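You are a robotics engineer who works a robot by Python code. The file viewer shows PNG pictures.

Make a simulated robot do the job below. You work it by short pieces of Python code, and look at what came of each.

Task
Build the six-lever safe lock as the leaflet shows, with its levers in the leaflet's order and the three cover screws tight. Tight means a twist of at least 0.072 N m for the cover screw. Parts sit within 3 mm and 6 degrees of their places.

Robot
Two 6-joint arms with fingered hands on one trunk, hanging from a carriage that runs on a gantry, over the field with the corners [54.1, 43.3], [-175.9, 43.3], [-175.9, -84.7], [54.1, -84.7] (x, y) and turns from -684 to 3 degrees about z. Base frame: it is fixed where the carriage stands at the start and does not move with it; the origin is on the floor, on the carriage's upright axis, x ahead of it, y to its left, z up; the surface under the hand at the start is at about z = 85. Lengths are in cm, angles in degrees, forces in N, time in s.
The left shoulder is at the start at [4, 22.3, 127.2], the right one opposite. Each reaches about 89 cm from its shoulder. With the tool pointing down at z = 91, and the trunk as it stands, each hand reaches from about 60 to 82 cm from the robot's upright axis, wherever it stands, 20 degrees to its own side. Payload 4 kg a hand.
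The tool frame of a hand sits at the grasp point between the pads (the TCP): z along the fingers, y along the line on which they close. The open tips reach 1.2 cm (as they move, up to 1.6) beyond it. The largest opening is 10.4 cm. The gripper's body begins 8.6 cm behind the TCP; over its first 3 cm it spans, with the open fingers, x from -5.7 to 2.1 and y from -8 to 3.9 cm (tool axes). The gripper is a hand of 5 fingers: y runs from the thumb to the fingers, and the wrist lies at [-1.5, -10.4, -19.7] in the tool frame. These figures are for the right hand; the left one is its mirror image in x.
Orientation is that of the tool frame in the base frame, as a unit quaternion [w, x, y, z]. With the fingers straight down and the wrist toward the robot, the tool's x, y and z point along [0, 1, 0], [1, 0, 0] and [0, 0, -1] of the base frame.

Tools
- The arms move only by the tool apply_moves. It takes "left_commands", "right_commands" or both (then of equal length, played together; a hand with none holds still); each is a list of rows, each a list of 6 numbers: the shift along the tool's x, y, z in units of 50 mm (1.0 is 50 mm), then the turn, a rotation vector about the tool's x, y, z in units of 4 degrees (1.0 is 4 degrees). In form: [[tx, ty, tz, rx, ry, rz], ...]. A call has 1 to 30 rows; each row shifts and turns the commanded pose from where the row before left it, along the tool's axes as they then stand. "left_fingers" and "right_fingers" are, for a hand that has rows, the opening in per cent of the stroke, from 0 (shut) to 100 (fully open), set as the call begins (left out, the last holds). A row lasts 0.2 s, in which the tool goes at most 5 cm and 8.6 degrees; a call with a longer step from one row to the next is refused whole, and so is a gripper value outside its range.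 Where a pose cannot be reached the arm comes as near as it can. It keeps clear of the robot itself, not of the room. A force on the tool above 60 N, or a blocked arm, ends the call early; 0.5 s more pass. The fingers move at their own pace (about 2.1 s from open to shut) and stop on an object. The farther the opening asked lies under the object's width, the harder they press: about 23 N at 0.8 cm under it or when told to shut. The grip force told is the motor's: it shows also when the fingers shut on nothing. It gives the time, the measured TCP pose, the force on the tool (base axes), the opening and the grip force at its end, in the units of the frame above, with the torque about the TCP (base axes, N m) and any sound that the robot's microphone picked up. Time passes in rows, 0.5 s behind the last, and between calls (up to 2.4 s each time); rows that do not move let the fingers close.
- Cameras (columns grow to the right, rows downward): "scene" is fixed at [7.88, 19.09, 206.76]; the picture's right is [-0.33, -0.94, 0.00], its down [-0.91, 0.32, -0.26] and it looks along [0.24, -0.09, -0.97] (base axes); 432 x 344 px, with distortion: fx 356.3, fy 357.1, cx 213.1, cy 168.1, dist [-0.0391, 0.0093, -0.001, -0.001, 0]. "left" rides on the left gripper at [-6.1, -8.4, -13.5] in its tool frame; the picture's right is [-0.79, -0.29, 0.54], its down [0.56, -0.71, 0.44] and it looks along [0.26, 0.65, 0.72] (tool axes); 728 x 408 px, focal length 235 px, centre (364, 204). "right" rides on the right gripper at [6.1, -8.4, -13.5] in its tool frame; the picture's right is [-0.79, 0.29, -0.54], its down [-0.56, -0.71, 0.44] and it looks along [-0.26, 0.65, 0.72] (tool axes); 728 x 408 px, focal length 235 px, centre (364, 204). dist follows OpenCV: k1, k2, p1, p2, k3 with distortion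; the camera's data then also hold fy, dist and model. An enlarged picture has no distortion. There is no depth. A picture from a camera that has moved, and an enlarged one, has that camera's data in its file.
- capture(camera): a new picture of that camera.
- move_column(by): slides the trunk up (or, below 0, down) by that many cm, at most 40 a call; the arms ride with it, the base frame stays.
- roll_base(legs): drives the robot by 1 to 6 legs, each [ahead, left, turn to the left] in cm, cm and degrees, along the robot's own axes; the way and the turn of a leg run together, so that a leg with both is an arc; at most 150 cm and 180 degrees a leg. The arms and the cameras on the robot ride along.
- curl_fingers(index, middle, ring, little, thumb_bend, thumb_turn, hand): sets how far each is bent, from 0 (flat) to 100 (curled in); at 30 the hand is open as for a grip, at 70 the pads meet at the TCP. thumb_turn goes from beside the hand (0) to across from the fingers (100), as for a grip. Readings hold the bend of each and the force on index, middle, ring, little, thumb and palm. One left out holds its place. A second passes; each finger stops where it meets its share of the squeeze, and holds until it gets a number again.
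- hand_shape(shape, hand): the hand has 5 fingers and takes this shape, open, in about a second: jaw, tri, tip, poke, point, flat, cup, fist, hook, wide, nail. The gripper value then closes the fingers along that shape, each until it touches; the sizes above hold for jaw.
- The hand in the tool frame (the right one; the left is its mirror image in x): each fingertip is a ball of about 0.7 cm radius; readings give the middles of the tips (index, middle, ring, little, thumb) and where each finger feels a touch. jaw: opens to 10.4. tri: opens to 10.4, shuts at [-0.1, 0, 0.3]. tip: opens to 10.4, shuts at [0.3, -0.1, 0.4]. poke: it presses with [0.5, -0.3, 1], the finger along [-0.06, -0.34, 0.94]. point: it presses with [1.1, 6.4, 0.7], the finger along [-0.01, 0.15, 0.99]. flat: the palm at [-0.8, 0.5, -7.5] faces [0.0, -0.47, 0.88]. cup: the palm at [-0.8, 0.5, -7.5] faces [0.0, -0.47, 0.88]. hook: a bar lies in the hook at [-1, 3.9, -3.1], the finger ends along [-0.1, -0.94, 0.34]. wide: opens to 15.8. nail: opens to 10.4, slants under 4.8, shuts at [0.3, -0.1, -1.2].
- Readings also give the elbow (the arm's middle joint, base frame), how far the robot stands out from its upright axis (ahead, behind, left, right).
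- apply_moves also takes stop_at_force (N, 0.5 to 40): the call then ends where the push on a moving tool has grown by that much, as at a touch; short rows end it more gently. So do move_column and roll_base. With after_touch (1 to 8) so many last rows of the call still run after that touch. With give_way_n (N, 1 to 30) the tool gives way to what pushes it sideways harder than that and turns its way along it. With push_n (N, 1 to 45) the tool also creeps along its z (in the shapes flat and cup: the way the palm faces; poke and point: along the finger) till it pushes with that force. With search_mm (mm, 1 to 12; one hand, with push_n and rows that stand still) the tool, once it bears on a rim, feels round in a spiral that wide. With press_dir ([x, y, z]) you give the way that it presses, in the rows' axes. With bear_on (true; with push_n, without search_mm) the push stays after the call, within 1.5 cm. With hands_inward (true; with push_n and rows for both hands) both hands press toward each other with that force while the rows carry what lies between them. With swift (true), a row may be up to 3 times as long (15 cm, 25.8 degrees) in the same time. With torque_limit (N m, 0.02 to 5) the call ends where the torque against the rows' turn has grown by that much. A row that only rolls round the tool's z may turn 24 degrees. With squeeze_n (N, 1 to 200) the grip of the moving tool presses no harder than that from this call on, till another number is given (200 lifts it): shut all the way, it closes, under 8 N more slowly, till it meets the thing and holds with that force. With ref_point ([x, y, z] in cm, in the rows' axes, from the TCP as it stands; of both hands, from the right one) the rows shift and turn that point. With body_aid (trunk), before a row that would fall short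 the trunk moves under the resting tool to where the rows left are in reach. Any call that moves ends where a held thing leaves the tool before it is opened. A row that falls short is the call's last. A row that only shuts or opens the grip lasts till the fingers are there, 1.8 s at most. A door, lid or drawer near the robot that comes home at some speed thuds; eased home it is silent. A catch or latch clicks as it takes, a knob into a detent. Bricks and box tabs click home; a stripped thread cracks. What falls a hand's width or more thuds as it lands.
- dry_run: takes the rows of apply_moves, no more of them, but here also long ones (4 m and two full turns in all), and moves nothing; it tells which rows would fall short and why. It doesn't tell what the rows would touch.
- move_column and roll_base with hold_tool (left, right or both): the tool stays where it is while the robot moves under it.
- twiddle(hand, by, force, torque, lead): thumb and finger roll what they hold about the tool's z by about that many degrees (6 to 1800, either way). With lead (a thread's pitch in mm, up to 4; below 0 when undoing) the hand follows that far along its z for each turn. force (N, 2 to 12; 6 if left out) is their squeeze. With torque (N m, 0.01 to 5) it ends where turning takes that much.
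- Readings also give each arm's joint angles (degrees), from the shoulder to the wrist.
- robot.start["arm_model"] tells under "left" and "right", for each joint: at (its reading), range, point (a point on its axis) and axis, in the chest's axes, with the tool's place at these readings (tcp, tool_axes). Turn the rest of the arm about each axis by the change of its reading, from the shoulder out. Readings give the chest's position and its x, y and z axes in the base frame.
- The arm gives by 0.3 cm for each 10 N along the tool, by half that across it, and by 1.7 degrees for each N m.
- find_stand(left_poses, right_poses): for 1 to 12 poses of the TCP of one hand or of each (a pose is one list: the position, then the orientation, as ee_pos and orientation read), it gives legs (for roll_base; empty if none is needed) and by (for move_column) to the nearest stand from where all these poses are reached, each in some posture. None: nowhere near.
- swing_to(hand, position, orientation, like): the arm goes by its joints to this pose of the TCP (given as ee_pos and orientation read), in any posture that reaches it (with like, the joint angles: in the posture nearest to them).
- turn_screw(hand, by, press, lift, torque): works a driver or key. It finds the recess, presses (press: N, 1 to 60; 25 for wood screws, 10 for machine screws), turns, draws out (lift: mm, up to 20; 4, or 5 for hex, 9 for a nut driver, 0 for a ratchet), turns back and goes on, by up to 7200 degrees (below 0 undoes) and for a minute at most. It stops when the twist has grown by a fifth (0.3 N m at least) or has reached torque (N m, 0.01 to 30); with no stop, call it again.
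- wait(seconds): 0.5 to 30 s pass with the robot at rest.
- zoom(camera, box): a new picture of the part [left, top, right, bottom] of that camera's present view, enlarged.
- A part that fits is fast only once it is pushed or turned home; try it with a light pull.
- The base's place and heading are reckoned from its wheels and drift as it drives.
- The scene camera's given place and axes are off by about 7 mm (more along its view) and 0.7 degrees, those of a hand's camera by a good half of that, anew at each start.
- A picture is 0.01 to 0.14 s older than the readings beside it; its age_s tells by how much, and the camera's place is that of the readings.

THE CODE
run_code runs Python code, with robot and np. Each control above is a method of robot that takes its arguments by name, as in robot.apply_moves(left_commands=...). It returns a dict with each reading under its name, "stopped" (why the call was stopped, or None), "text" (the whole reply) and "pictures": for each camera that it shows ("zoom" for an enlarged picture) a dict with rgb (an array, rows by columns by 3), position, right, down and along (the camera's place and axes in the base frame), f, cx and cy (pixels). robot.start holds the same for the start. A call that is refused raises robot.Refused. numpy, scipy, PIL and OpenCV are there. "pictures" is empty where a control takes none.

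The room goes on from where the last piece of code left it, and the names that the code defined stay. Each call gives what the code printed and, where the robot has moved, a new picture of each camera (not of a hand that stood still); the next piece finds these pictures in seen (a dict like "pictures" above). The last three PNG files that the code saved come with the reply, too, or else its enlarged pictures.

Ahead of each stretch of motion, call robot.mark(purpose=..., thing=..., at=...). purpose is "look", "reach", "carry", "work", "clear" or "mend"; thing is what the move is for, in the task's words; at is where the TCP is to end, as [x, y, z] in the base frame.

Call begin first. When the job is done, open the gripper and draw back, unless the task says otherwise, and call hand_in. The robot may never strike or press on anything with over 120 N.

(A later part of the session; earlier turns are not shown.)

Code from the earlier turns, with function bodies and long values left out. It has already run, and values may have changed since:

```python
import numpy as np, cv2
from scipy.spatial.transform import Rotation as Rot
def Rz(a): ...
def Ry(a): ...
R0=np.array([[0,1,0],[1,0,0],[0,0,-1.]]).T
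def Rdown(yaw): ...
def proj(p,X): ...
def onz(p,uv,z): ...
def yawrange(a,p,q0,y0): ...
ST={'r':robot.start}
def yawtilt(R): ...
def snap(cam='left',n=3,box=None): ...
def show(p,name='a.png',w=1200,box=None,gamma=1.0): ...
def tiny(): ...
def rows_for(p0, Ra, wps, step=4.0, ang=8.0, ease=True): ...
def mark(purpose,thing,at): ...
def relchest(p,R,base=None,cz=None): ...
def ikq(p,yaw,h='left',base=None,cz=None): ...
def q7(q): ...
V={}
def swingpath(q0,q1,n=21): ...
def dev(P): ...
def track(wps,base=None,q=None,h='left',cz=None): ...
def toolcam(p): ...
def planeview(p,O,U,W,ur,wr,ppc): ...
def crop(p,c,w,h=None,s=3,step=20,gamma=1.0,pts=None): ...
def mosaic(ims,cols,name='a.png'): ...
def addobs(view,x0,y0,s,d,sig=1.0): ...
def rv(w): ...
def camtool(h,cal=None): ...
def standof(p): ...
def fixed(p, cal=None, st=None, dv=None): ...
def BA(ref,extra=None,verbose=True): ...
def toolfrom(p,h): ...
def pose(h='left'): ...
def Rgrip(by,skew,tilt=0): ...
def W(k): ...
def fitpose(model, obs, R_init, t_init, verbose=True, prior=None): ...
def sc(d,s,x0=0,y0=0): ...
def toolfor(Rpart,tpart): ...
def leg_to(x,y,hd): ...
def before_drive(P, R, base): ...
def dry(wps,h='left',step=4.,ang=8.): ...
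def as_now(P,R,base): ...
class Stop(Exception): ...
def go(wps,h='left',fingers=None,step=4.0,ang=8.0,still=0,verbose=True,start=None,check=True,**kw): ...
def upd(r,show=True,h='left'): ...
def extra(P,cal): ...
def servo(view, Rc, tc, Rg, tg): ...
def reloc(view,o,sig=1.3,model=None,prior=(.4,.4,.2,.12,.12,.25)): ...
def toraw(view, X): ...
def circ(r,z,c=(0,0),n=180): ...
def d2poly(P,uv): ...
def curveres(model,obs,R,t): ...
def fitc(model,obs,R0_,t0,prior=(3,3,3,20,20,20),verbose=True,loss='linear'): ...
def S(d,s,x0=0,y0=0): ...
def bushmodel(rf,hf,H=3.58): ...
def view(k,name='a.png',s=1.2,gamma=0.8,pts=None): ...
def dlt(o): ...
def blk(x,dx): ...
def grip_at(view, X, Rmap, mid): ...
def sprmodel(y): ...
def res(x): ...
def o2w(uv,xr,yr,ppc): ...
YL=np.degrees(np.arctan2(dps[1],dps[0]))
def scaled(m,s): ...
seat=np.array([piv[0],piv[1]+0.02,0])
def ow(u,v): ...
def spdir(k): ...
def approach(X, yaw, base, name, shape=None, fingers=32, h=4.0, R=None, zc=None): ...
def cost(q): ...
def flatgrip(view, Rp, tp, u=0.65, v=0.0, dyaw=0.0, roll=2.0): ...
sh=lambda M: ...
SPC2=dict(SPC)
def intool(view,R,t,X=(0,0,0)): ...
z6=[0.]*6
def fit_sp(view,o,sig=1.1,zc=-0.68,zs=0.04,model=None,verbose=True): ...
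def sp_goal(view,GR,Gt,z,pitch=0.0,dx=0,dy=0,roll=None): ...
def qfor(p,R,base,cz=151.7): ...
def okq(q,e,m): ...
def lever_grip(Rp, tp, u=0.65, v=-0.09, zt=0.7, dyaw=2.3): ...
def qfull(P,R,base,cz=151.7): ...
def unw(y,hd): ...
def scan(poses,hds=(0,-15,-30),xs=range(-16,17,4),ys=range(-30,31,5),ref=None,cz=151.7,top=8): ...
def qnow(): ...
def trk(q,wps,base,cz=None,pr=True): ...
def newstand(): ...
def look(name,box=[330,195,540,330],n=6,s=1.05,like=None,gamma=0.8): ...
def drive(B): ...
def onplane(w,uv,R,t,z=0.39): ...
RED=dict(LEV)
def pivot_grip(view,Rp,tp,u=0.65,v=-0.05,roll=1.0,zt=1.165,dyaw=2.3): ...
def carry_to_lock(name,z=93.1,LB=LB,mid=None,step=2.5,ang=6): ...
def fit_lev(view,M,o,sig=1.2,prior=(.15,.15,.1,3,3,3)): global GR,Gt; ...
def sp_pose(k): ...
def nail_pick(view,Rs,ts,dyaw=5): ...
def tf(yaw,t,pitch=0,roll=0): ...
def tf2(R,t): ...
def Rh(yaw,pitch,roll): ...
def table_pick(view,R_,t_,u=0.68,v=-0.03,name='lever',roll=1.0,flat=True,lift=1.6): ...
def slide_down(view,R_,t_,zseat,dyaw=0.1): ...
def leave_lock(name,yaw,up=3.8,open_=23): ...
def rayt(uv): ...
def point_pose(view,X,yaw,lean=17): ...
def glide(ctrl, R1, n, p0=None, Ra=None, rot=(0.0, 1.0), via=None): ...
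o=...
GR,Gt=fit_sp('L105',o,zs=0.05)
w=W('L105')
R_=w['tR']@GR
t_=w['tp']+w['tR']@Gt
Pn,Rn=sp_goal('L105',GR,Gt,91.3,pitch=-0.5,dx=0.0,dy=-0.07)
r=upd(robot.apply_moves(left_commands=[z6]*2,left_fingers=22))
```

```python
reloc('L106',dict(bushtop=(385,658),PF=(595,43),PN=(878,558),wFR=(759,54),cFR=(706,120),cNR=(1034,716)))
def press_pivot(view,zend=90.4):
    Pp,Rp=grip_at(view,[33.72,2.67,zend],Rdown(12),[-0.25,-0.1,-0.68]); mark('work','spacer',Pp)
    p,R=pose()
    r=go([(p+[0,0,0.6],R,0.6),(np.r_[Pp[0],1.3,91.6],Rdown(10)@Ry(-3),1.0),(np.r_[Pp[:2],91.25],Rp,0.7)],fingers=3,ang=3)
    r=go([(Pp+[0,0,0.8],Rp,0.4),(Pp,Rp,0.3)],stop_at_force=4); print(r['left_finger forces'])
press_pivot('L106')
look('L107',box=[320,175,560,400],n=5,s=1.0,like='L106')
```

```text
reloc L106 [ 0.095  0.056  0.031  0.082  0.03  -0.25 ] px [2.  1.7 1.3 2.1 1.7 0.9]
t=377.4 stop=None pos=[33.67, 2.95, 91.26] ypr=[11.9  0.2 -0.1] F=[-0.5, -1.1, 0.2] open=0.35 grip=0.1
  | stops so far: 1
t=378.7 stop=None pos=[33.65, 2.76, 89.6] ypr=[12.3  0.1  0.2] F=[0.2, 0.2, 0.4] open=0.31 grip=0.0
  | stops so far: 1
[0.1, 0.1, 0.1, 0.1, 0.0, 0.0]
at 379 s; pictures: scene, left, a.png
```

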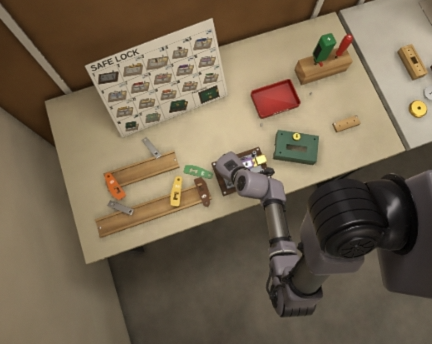

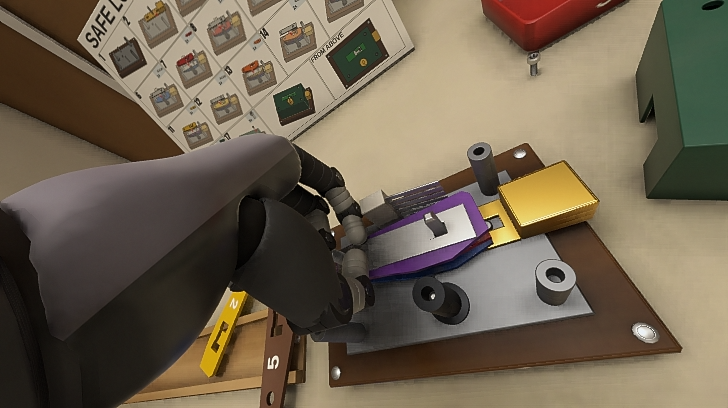

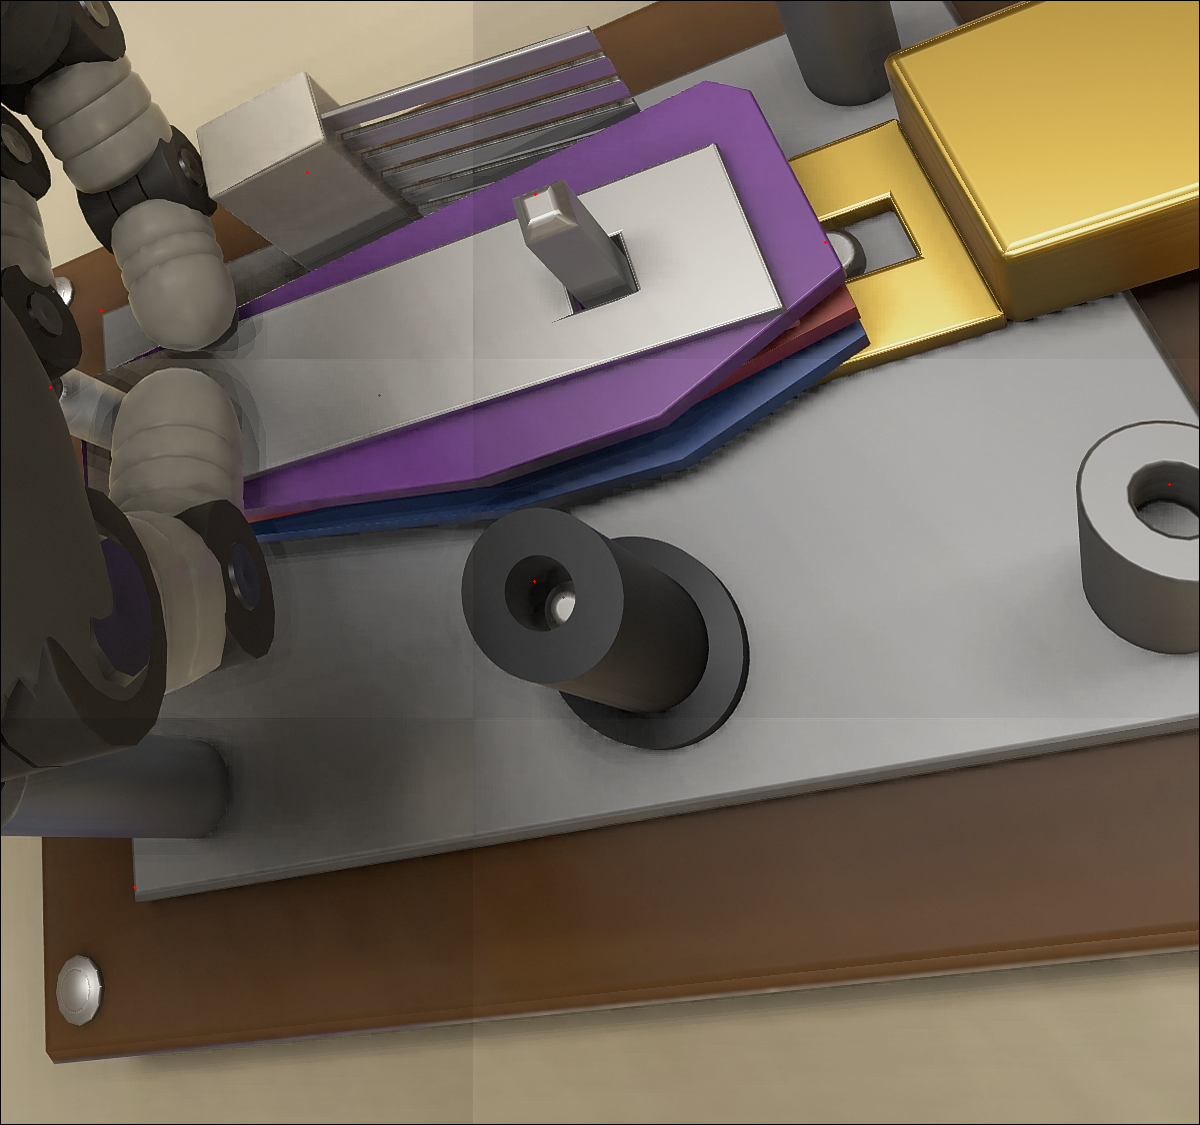

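```python
YEL=dict(RED)
Ry_=Rz(153); ty_=np.array([36.9,21.0,86.45])
Pg,Rg=lever_grip(Ry_,ty_,zt=0.25); b=ST['r']['robot x, y, heading']; p,R=pose()
w1=[(p+[0,0,2.6],R,1.5),(p+[0.5,3,5.3],Rdown(-8),2.5)]
w2=glide([[37,16,95],Pg+[0,0,6],Pg+[0,0,2.2]],Rg,17,p0=w1[-1][0],Ra=w1[-1][1])
q=trk(qnow(),w1+w2+[(Pg,Rg)],b)
mark('clear','spacer',w1[-1][0]); r=go(w1)
mark('reach','yellow lever',Pg)
upd(robot.hand_shape(shape='tri',hand='left'),False)
r=go(glide([[37,16,95],Pg+[0,0,6],Pg+[0,0,2.2]],Rg,18),fingers=33,ang=8.5,still=1); print(r['left_fingertips'])
look('L108',box=[310,160,540,330],n=5,s=1.1,gamma=0.8)
V['S29']=snap('scene',6,box=[205,140,277,197]); show(V['S29'],'b.png',w=900,gamma=0.8)
```

```text
q [  14.   37.   37.   67.  -89. -140.] margin 24 J2min 5 err 0.00 ymax 31 maxstep 17
t=380.2 stop=None pos=[34.34, 5.78, 95.08] ypr=[-7.7 -0.4 -0.1] F=[0.6, -0.5, 0.1] open=0.31 grip=0.0
  | stops so far: 1
t=385.2 stop=None pos=[36.31, 21.48, 88.66] ypr=[-115.    -0.3   -0.2] F=[0.3, 0.8, 0.4] open=3.38 grip=0.1
  | stops so far: 1
[[-0.79, 2.54, 0.39], [1.02, 2.48, 0.43], [2.63, -0.67, -5.47], [4.2, -0.95, -6.1], [-0.01, -2.52, 0.33]]
at 385 s; pictures: scene, left, a.png, b.png
```

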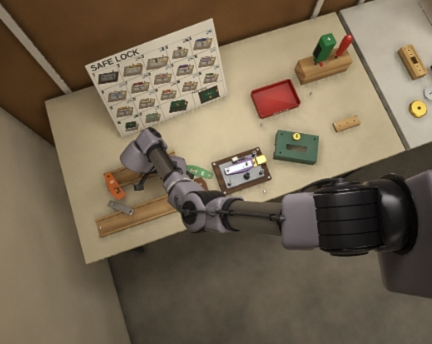

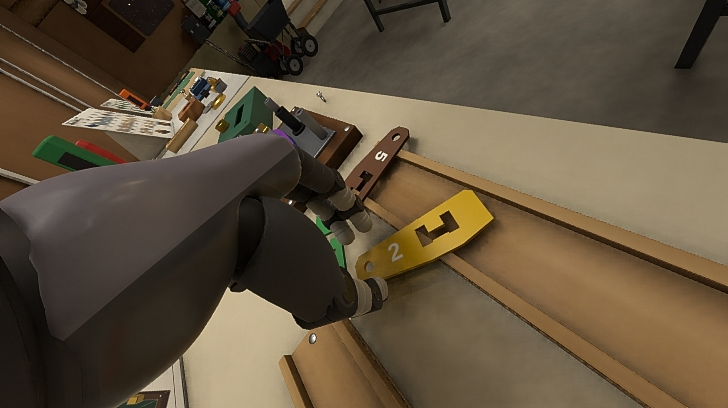

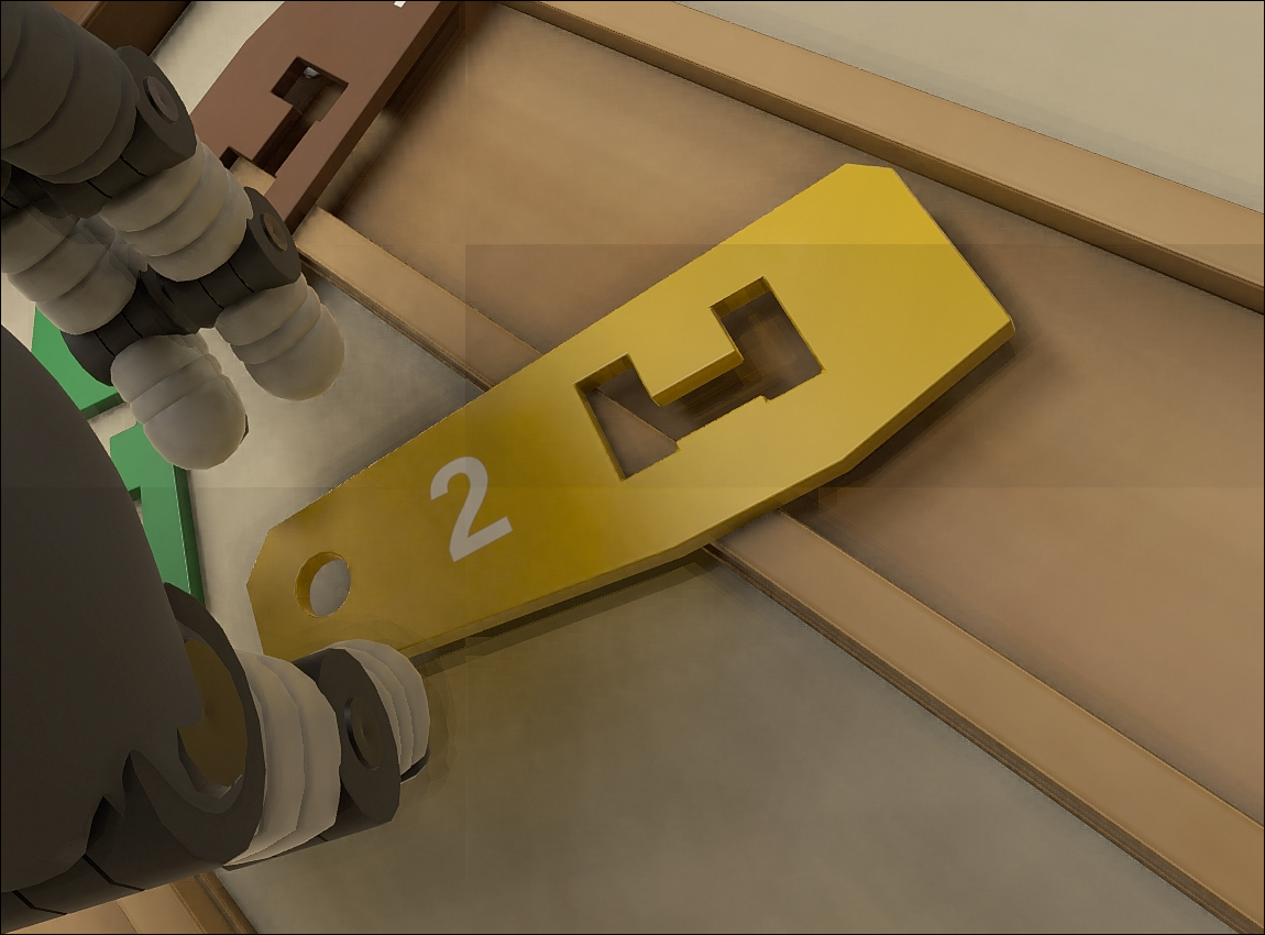

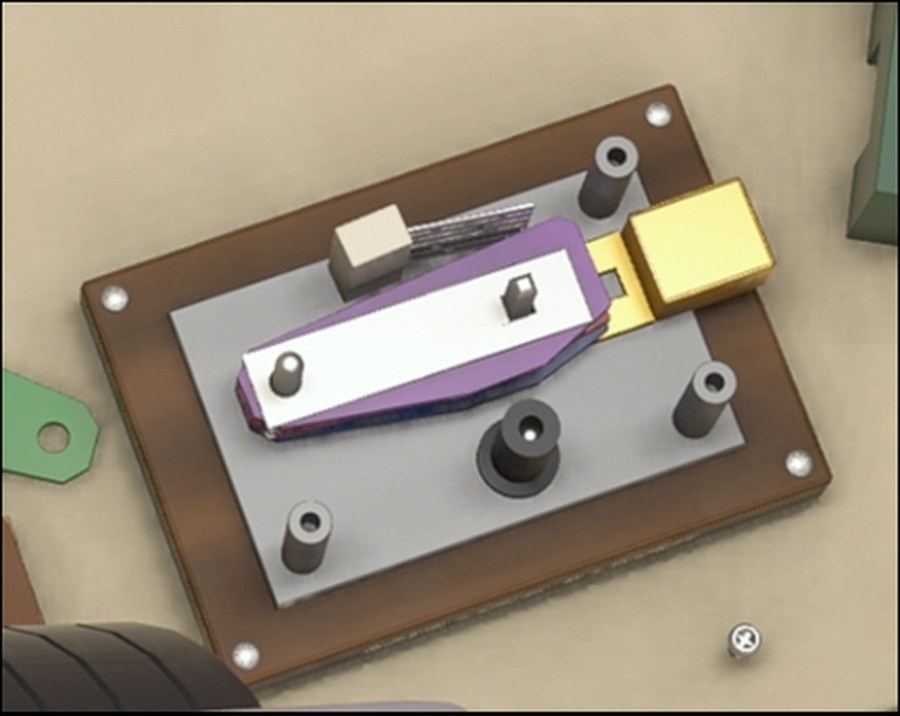

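```python
o=S(dict(c=(323,584),p3=(247,585),p4=(268,531),t1=(848,164),t2=(892,168),t3=(1012,320),g2=(764,276),g1=(825,371),g3=(622,480),g4=(574,384)),1.1)
w=W('L108'); Ry_,ty_=fitc(YEL,[(w,o,1.2)],Ry_,ty_,prior=(2,2,1,1,1,10))
bb=onplane(w,np.array([(843,460),(672,548)])/1.1,Ry_,ty_); YEL['b2']=bb[0]; YEL['b1']=bb[1]; print(bb)
Pg,Rg=pivot_grip('L108',Rz(Rot.from_matrix(Ry_).as_euler('ZYX',degrees=True)[0]),ty_,u=0.68,v=-0.03,roll=0,zt=0.2); print(Pg)
r=go([(Pg+[0,0,1.2],Rg,0.6),(Pg,Rg,0.4)],stop_at_force=2.5); print(r['left_fingertips'],r['left_finger forces'])
look('L109',box=[310,160,540,330],n=5,s=1.1,gamma=0.8)
```

```text
t [36.805 21.015 86.319] ypr [152.984   0.151   0.448] rms 0.60 max 0.9 sd [0.01 0.02 0.02 0.56 0.35 0.17]
[[ 6.79 -1.83  0.39]
 [ 4.56 -1.82  0.39]]
[36.213 21.35  86.519]
t=386.6 stop=None pos=[36.22, 21.41, 86.73] ypr=[-115.     0.2   -0.3] F=[0.1, -0.3, -0.1] open=3.38 grip=0.0
  | stops so far: 1
[[-0.79, 2.54, 0.39], [1.02, 2.48, 0.43], [2.63, -0.67, -5.47], [4.2, -0.95, -6.1], [-0.01, -2.52, 0.33]] [0.0, 0.0, 0.0, 0.0, 0.1, 0.0]
at 387 s; pictures: scene, left, a.png
```

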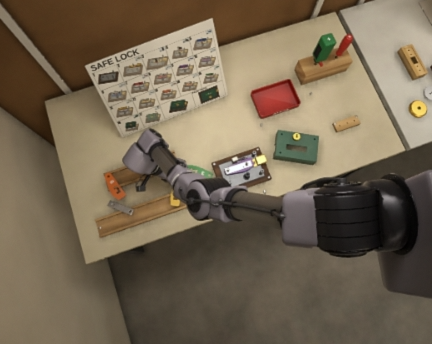

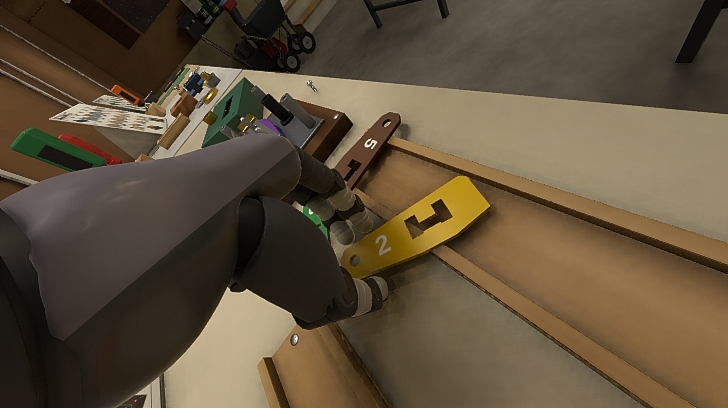

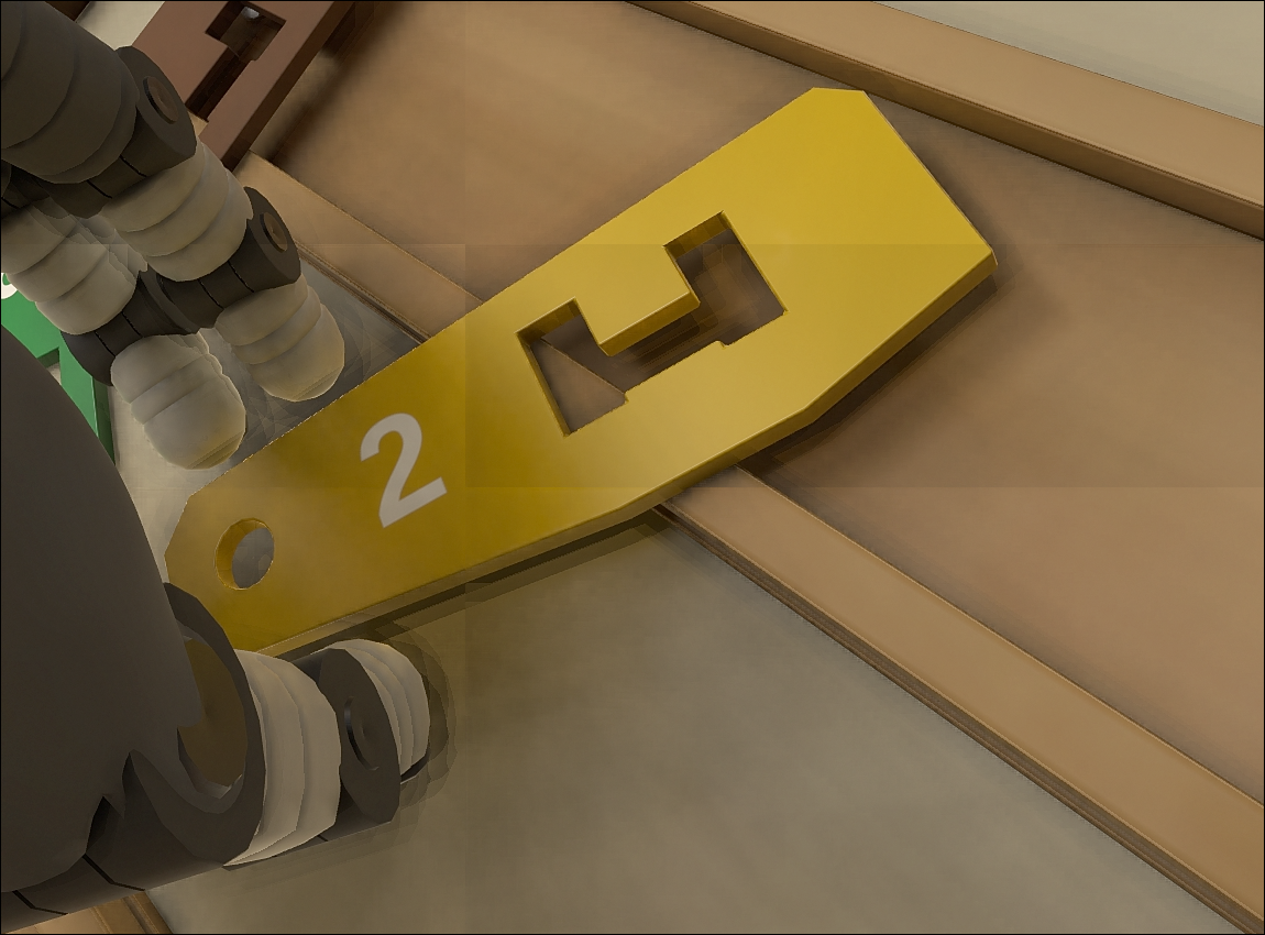

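```python
o=S(dict(c=(245,554),p3=(165,556),p4=(188,497),t1=(813,87),t2=(863,90),t3=(992,251),g2=(722,211),g1=(787,312),g3=(565,436),g4=(515,333),b2=(803,412)),1.1)
w=W('L109'); R_,t_=fitc(YEL,[(w,o,1.2)],Ry_,ty_,prior=(2,2,1,1,1,10))
print([intool('L109',R_,t_,X)[0].round(2).tolist() for X in [(0,0,.195),(.7,-1.35,.195),(1.45,1.27,.195),(-.3,1.2,.195)]])
print(proj(w,w['tp']+np.array(ST['r']['left_fingertips'])[[0,1,4]]@w['tR'].T)*1.1)
```

```text
t [36.774 21.023 86.441] ypr [152.944  -0.247   0.787] rms 0.65 max 1.4 sd [0.01 0.01 0.02 0.45 0.27 0.13]
[[0.7, -0.0, 0.11], [0.05, -1.38, 0.12], [-0.79, 1.21, 0.09], [0.96, 1.21, 0.09]]
[[301.163 353.153]
 [203.705 424.407]
 [370.573 721.086]]
at 387 s; pictures: none, as the robot has not moved
```

```python
import inspect
names=['upd','pose','go','dry','glide','mark','leg_to','drive','newstand','before_drive','trk','qnow','ikq','scan','Rdown','yawtilt','snap','look','view','show','crop','W','proj','onz','tri','onplane','S','reloc','fitc','intool','fit_lev','fit_sp','sp_goal','sp_pose','servo','grip_at','lever_grip','pivot_grip','table_pick','nail_pick','carry_to_lock','slide_down','leave_lock','press_pivot','point_pose']
r=ST['r']; print({k:v for k,v in r.items() if k not in('pictures','text')})
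print(YEL.keys() if hasattr(YEL,'keys') else YEL)
for k,v in YEL.items(): print(k,np.shape(v), np.round(v,2) if np.size(v)<=3 else '')
print(R_,t_,seat,GR,Gt)
```

```text
{'stopped': None, 'clock': 386.6, 'left_ee_pos': [36.22, 21.41, 86.73], 'left_orientation': [-0.002, 0.976, -0.216, -0.002], 'left_ft_force': [0.1, -0.3, -0.1], 'left_wrist_torque': [0.03, 0.03, -0.02], 'left_opening': 3.38, 'left_grip_force': 0.0, 'left_shape': 'tri', 'left_bend': [56.0, 57.0, 95.0, 96.0, 57.0, 100.0], 'left_finger forces': [0.0, 0.0, 0.0, 0.0, 0.1, 0.0], 'left_fingertips': [[-0.79, 2.54, 0.39], [1.02, 2.48, 0.43], [2.63, -0.67, -5.47], [4.2, -0.95, -6.1], [-0.01, -2.52, 0.33]], 'left_joint angles': [13.5, 36.8, 0.0, 37.5, 67.3, -88.9, -139.8], 'left_elbow': [20.76, 15.19, 125.92], 'right_ee_pos': [30.76, -66.57, 118.5], 'right_orientation': [0.14, 0.903, 0.377, -0.151], 'right_ft_force': [0.4, 0.1, 0.4], 'right_wrist_torque': [-0.04, 0.01, -0.04], 'right_opening': 10.36, 'right_grip_force': 0.0, 'right_shape': 'jaw', 'right_bend': [30.0, 30.0, 30.0, 30.0, 30.0, 98.0], 'right_finger forces': [0.1, 0.0, 0.0, 0.1, 0.0, 0.0], 'right_fingertips': [[1.01, 5.8, 0.31], [-1.08, 5.94, 0.36], [-3.07, 5.89, 0.0], [-5.48, 5.53, -1.79], [-0.04, -5.86, 0.21]], 'right_joint angles': [5.0, 17.3, 0.0, 132.2, 157.5, 104.8, -166.6], 'right_elbow': [-1.31, -57.03, 119.17], "left joints allow a turn about the tool's z of": [40.0, -90.0], 'trunk travel left (down, up)': [-68.9, 11.1], 'robot x, y, heading': [-2.9, -22.87, -14.3], 'stands out': [50.4, 9.4, 68.6, 40.8], 'chest position': [-2.89, -22.96, 151.6], 'chest axes': [[0.9682, -0.2501, -0.0001], [0.2501, 0.9682, 0.0], [0.0001, 0.0, 1.0]], 'stops so far': 1}
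dict_keys(['c', 'hole', 'p1', 'p2', 'p3', 'p4', 't1', 't2', 'edge', 'tail', 't3', 'b2', 'b1', 'g1', 'g2', 'g3', 'g4'])
c (3,) [0.   0.   0.39]
hole (181, 3) 
p1 (3,) [-0.6  -1.19  0.39]
p2 (3,) [-1.2  -0.59  0.39]
p3 (3,) [-1.2   0.59  0.39]
p4 (3,) [-0.6   1.19  0.39]
t1 (3,) [8.78 1.56 0.39]
t2 (3,) [9.18 1.16 0.39]
edge (2, 3) 
tail (2, 3) 
t3 (3,) [ 9.17 -1.29  0.39]
b2 (3,) [ 6.79 -1.83  0.39]
b1 (3,) [ 4.56 -1.82  0.39]
g1 (3,) [ 7.17 -0.76  0.39]
g2 (3,) [7.18 0.74 0.39]
g3 (3,) [ 4.37 -0.76  0.39]
g4 (3,) [4.38 0.75 0.39]
[[-0.891 -0.455  0.01 ]
 [ 0.455 -0.891  0.01 ]
 [ 0.004  0.014  1.   ]] [36.774 21.023 86.441] [33.707  4.137  0.   ] [[-0.981 -0.132 -0.144]
 [-0.134  0.991 -0.   ]
 [ 0.143  0.019 -0.99 ]] [ 3.64   0.243 -1.217]
at 387 s; pictures: none, as the robot has not moved
```

```python
view('L109',s=1.1)
print(V['L109'].keys(), V['L109']['rgb'].shape)
p=robot.capture(camera='left')['pictures']['left']
show(p,'b.png')
p=robot.capture(camera='scene')['pictures']['scene']
show(p,'c.png')
```

```text
dict_keys(['position', 'right', 'down', 'along', 'f', 'cx', 'cy', 'rgb', 'cam', 'base', 'clock', 'tp', 'tR', 'tips', 'stand']) (850, 1150, 3)
at 387 s; pictures: a.png, b.png, c.png
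```

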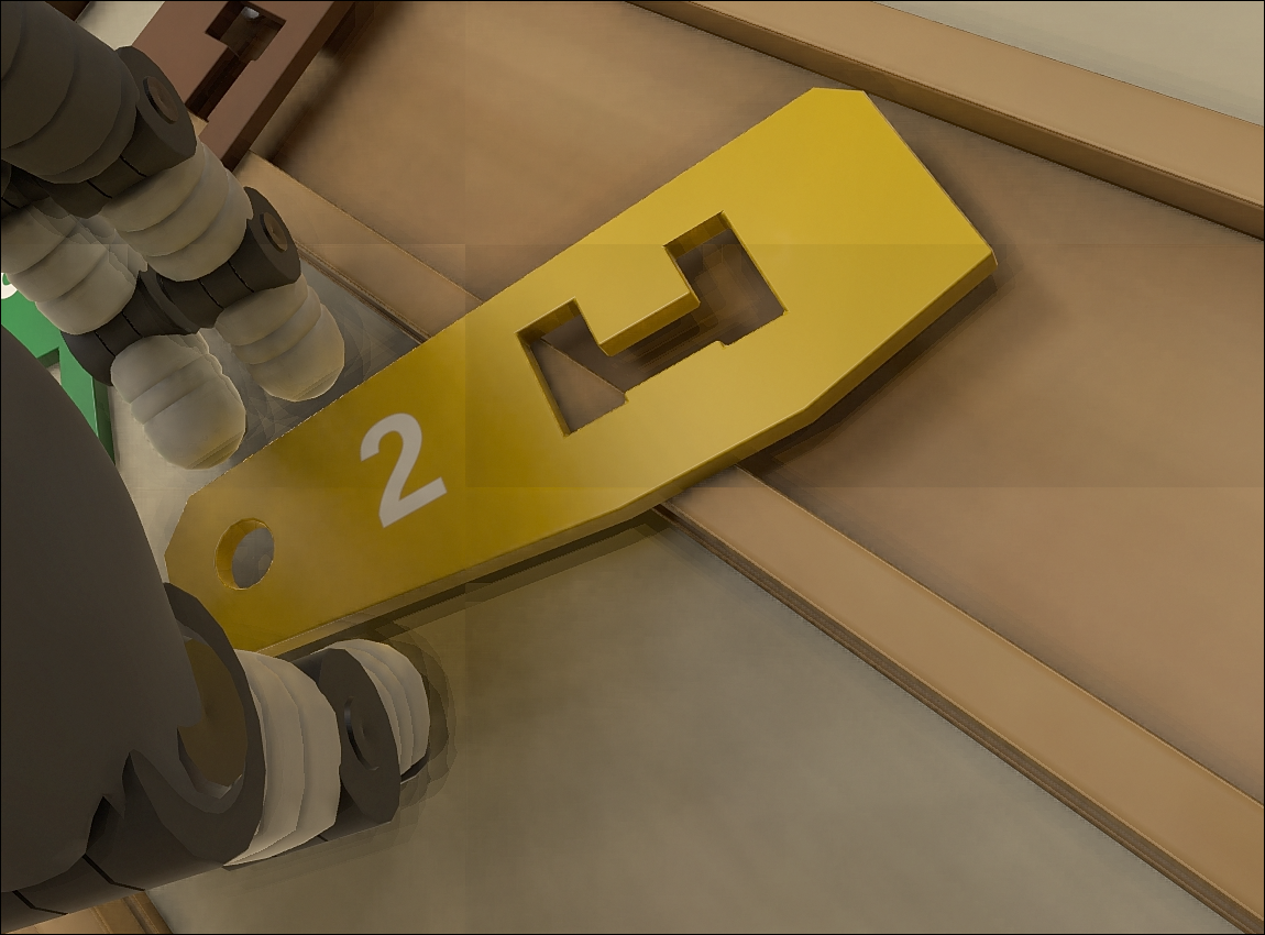

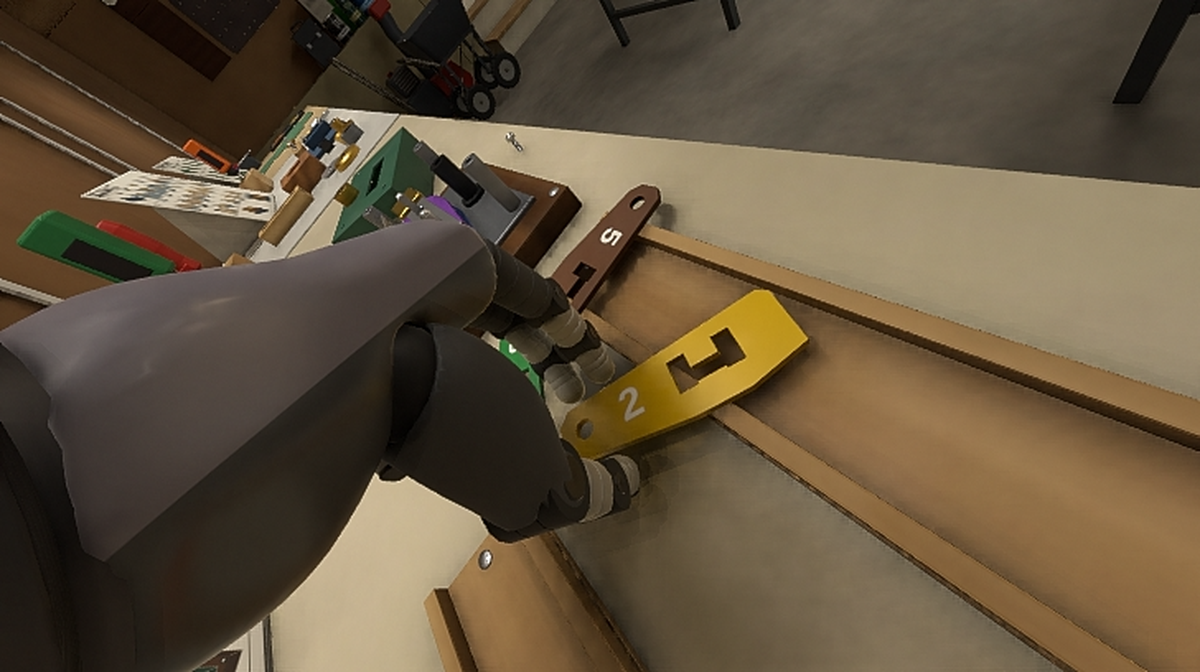

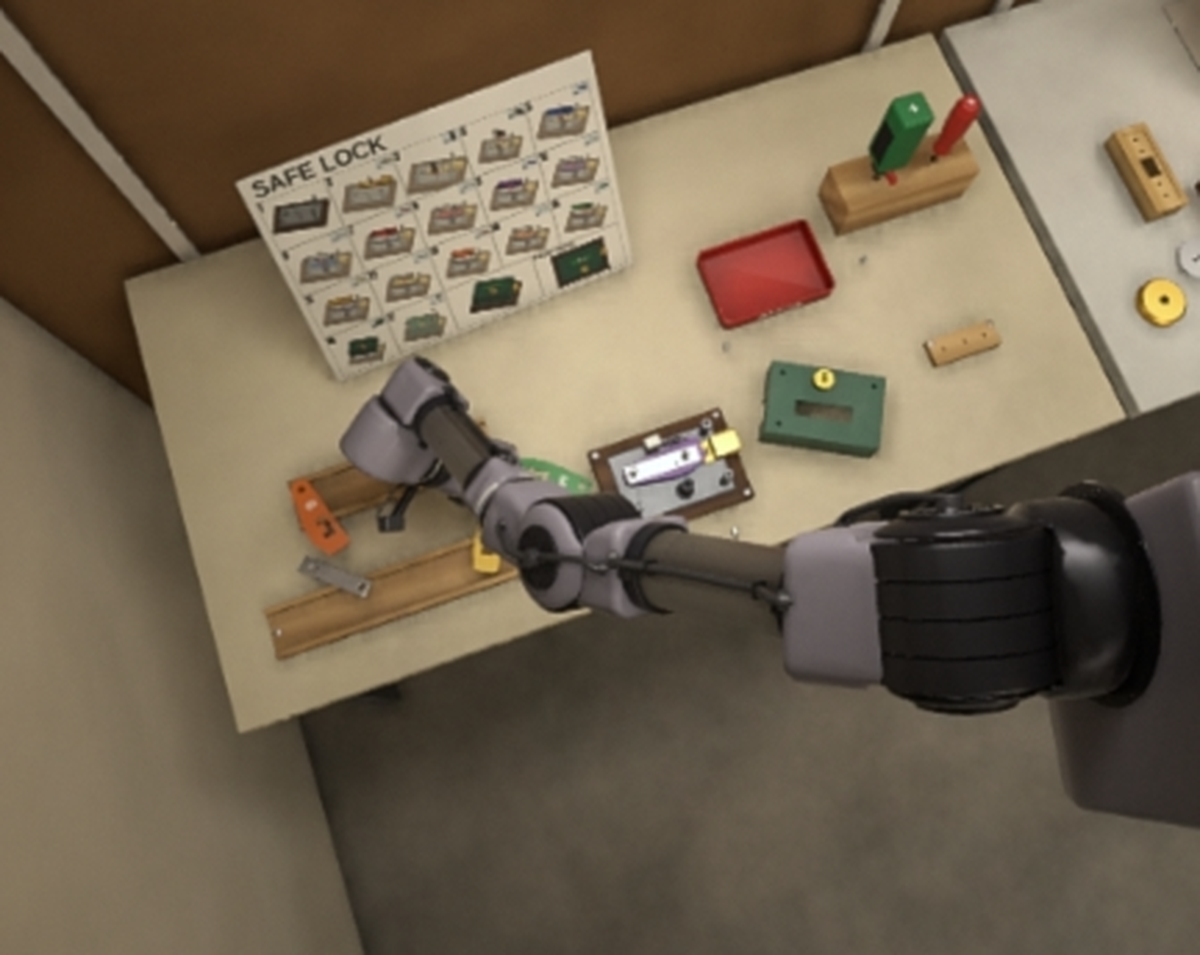

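```python
Gt,GR=intool('L109',R_,t_); print(Gt,Rot.from_matrix(R0@GR).as_euler('ZYX',degrees=True))
mark('reach','yellow lever',pose()[0])
r=upd(robot.apply_moves(left_commands=[z6]*6,left_fingers=0,squeeze_n=10)); print(r['left_fingertips'],r['left_finger forces'],r['left_ft_force'])
look('L110',[310,160,540,330],n=5,s=1.1,like='L109')
```

```text
[0.703 0.    0.301] [-92.131  -0.116   0.798]
t=388.4 stop=None pos=[36.22, 21.42, 86.74] ypr=[-115.     0.2   -0.3] F=[-0.16, 0.04, -0.04] open=2.18 grip=9.9
  | left_touch: [[-0.71, 1.22, 0.44], [1.0, 1.21, 0.41], -, -, [-0.11, -1.33, 0.24]]
  | stops so far: 1
[[-0.7, 1.81, 0.41], [0.99, 1.75, 0.41], [2.7, -0.7, -6.29], [4.18, -0.86, -6.77], [0.04, -1.86, 0.32]] [4.5, 4.1, 0.1, 0.0, 8.4, 0.1] [-0.8, -0.6, 0.2]
Traceback (most recent call last):
  File "code228", line 4, in <module>
    look('L110',[310,160,540,330],n=5,s=1.1,like='L109')
    ~~~~^^^^^^^^^^^^^^^^^^^^^^^^^^^^^^^^^^^^^^^^^^^^^^^^
  File "code137", line 6, in look
    if like: VIEWD[name]=VIEWD[like].copy()
                         ~~~~~^^^^^^
KeyError: 'L109'
at 388 s; pictures: scene, left, 1659_zoom.png, 1660_zoom.png, 1661_zoom.png
```

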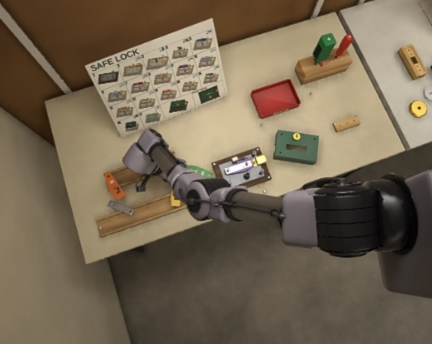

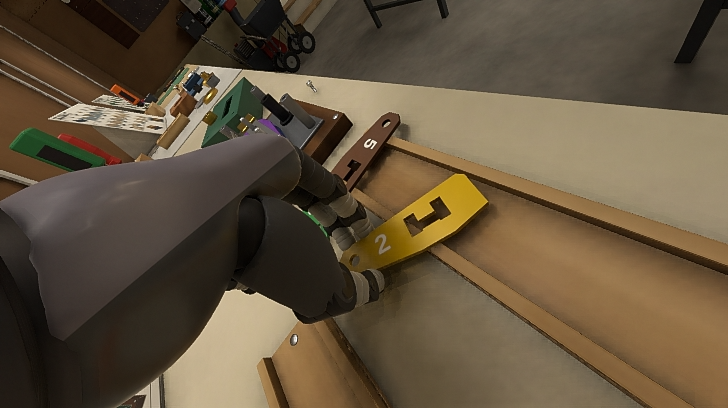

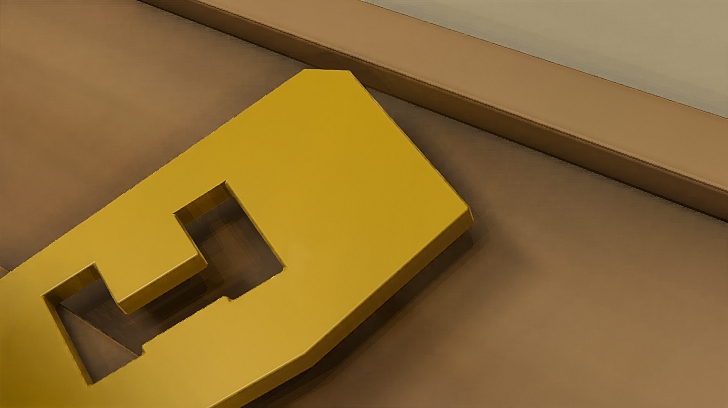

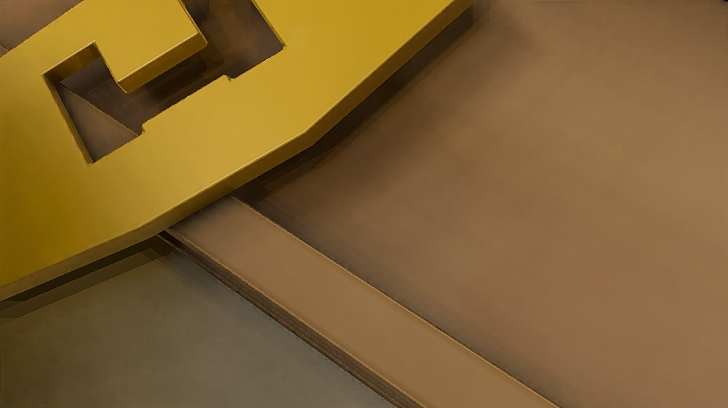

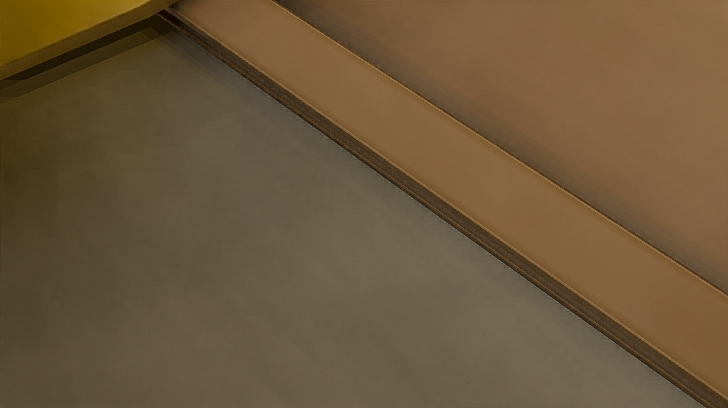

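```python
p,R=pose(); mark('carry','yellow lever',[33.7,3.5,92])
r=go([(p+[0,0,0.4],R,0.2),(p+[0,0,1.8],R,0.7)],still=1); print(r['left_fingertips'],r['left_finger forces'],r['left_ft_force'])
look('L111',[310,160,540,330],n=5,s=1.1)
```

```text
t=389.9 stop=None pos=[35.98, 21.36, 88.39] ypr=[-114.4    0.2   -0.2] F=[0.1, -0.8, -0.9] open=2.11 grip=10.2
  | left_touch: [[-0.72, 1.27, 0.46], [0.98, 1.19, 0.51], -, -, [-0.14, -1.34, 0.27]]
  | stops so far: 1
[[-0.7, 1.81, 0.41], [0.99, 1.75, 0.41], [2.71, -0.52, -6.56], [4.34, -0.88, -7.01], [0.04, -1.86, 0.32]] [4.4, 4.3, 0.0, 0.1, 8.5, 0.1] [0.1, -0.8, -0.9]
at 390 s; pictures: scene, left, a.png
```

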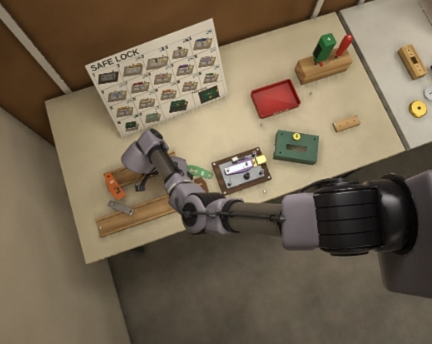

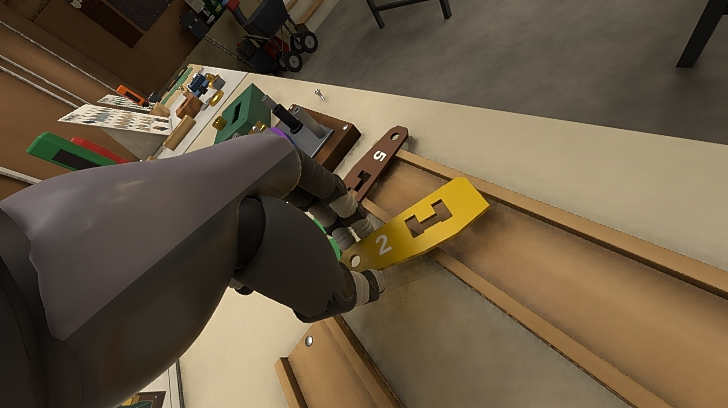

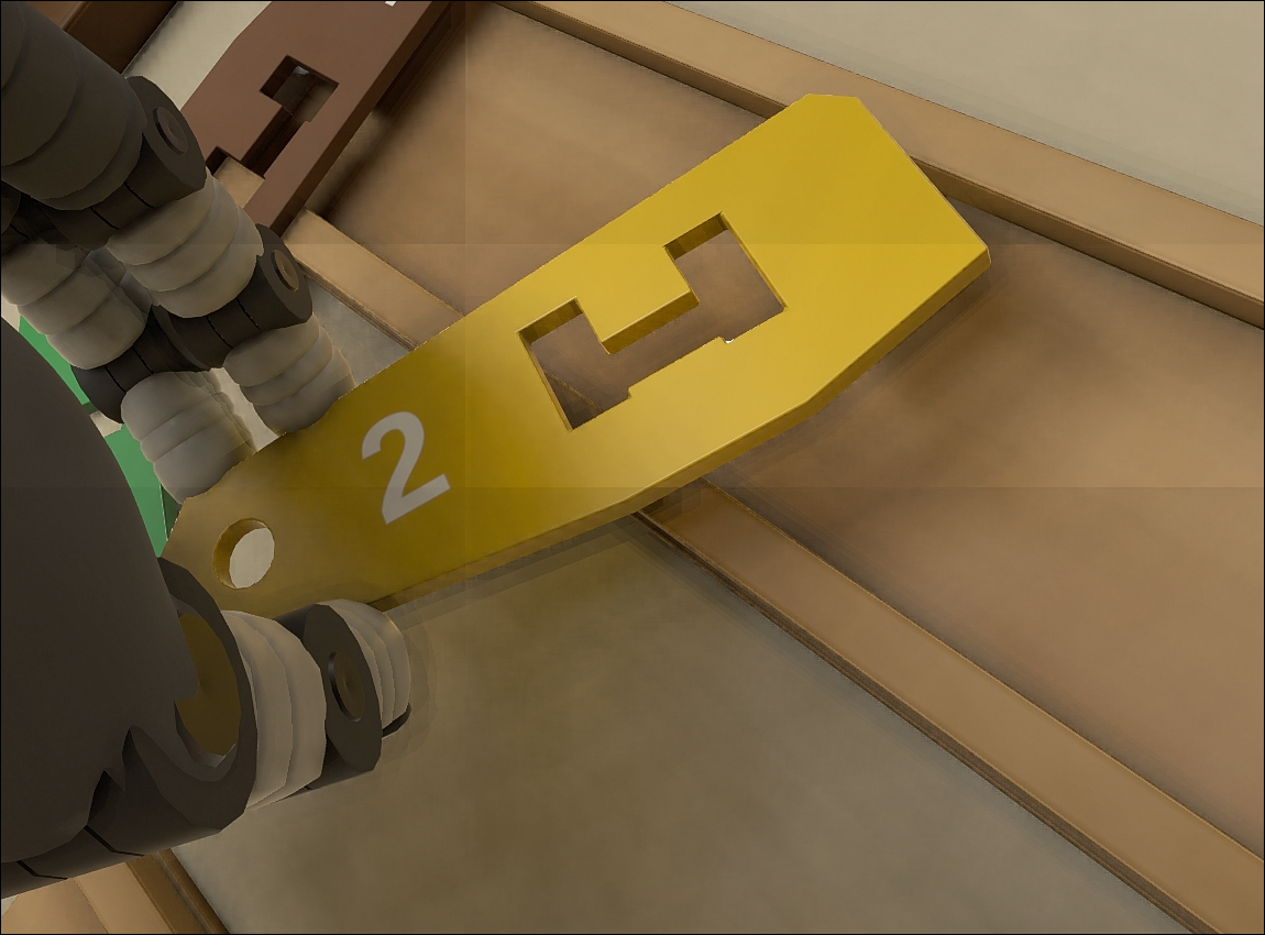

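```python
o=S({'c':(244,553),'p4':(186,499),'t1':(807,95),'t2':(855,97),'t3':(988,248),'b2':(808,401),'g2':(722,212),'g1':(787,307),'g4':(517,332),'g3':(570,432)},1.1)
R_,t_=fit_lev('L111',YEL,o)
print(t_,Rot.from_matrix(R_).as_euler('ZYX',degrees=True))
Rt=Rz(YL)@GR.T; Pt=np.array([seat[0],seat[1],92.9])-Rt@Gt
print(Pt,yawtilt(Rt))
p,R=pose()
# lever tail swings from dir 153 to 270 (through 180): sweeps over brown lever/ near side -> must be above pins (92) by the time it reaches the lock
wps=glide([p+[0,-0.5,4.0],[35.5,14,94.2],Pt+[0.2,3,0.6],Pt],Rt,26,rot=(0.0,0.88))
for P,R1,_ in wps[::2]:
    Rl=R1@GR; tl=P+R1@Gt; print(P.round(1),yawtilt(R1).round(0) if hasattr(yawtilt(R1),'round') else yawtilt(R1),'tail',(Rl@[9.2,0,0]+tl).round(1))
trk(qnow(),wps,ST['r']['robot x, y, heading'])
```

```text
t [36.631 21.339 88.108] ypr [155.399   3.114  -0.016] rms 0.63 max 1.2 sd [0.01 0.02 0.03 0.52 0.29 0.15]
in tool [ 0.7  -0.03  0.24] [-90.1   3.2   0.2]
[36.631 21.339 88.108] [155.399   3.114  -0.016]
[33.74   3.451 93.182] [ 0.17   0.223 -3.244]
[36.  21.6 88.6] [-113.    0.   -0.] tail [28.2 24.9 87.8]
[36.  21.4 89.2] [-106.    0.   -0.] tail [27.8 23.8 88.5]
[35.9 20.8 90.1] [-97.  -0.  -0.] tail [27.5 21.9 89.4]
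[35.8 19.8 91. ] [-86.  -0.  -1.] tail [27.4 19.2 90.4]
[35.7 18.2 91.9] [-73.  -1.  -1.] tail [27.5 15.8 91.4]
[35.5 16.1 92.7] [-60.  -1.  -2.] tail [28.1 11.9 92.2]
[35.2 13.7 93.2] [-47.  -1.  -2.] tail [28.9  7.9 92.7]
[34.8 11.2 93.5] [-34.  -0.  -2.] tail [30.   4.1 93.1]
[34.5  8.8 93.6] [-22.  -0.  -3.] tail [31.2  0.9 93.2]
[34.2  6.8 93.6] [-12.  -0.  -3.] tail [32.4 -1.5 93.2]
[33.9  5.3 93.4] [-4.  0. -3.] tail [33.3 -3.2 93.1]
[33.8  4.2 93.3] [ 0.  0. -3.] tail [33.8 -4.3 93. ]
[33.8  3.6 93.2] [ 0.  0. -3.] tail [33.7 -4.9 92.9]
q [-33.  13. 109.  -2. -41.  27.] margin 26 J2min 13 err 0.00 ymax 31 maxstep 15
at 390 s; pictures: none, as the robot has not moved
```

```python
Pt=np.array([seat[0],seat[1],93.0])-Rt@Gt
wps=glide([p+[0,-0.5,5.0],[35.5,14,95.0],Pt+[0.2,3,1.0],Pt],Rt,26,rot=(0.0,0.88))
mark('carry','yellow lever',Pt)
r=go(wps,ang=8.5); print(r['left_fingertips'],r['left_finger forces'])
look('L112',[320,160,560,385],n=5,s=1.0)
```

```text
t=395.3 stop=None pos=[33.84, 3.25, 93.54] ypr=[ 0.2  0.2 -2.9] F=[0.6, -0.4, -0.2] open=2.07 grip=10.1
  | left_touch: [[-0.73, 1.28, 0.38], [0.98, 1.19, 0.39], -, -, [-0.07, -1.42, 0.29]]
  | stops so far: 1
[[-0.7, 1.81, 0.41], [0.99, 1.75, 0.41], [2.7, -0.34, -6.57], [4.24, -0.69, -7.03], [0.04, -1.86, 0.32]] [4.5, 4.1, 0.0, 0.1, 8.5, 0.0]
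at 395 s; pictures: scene, left, a.png
```

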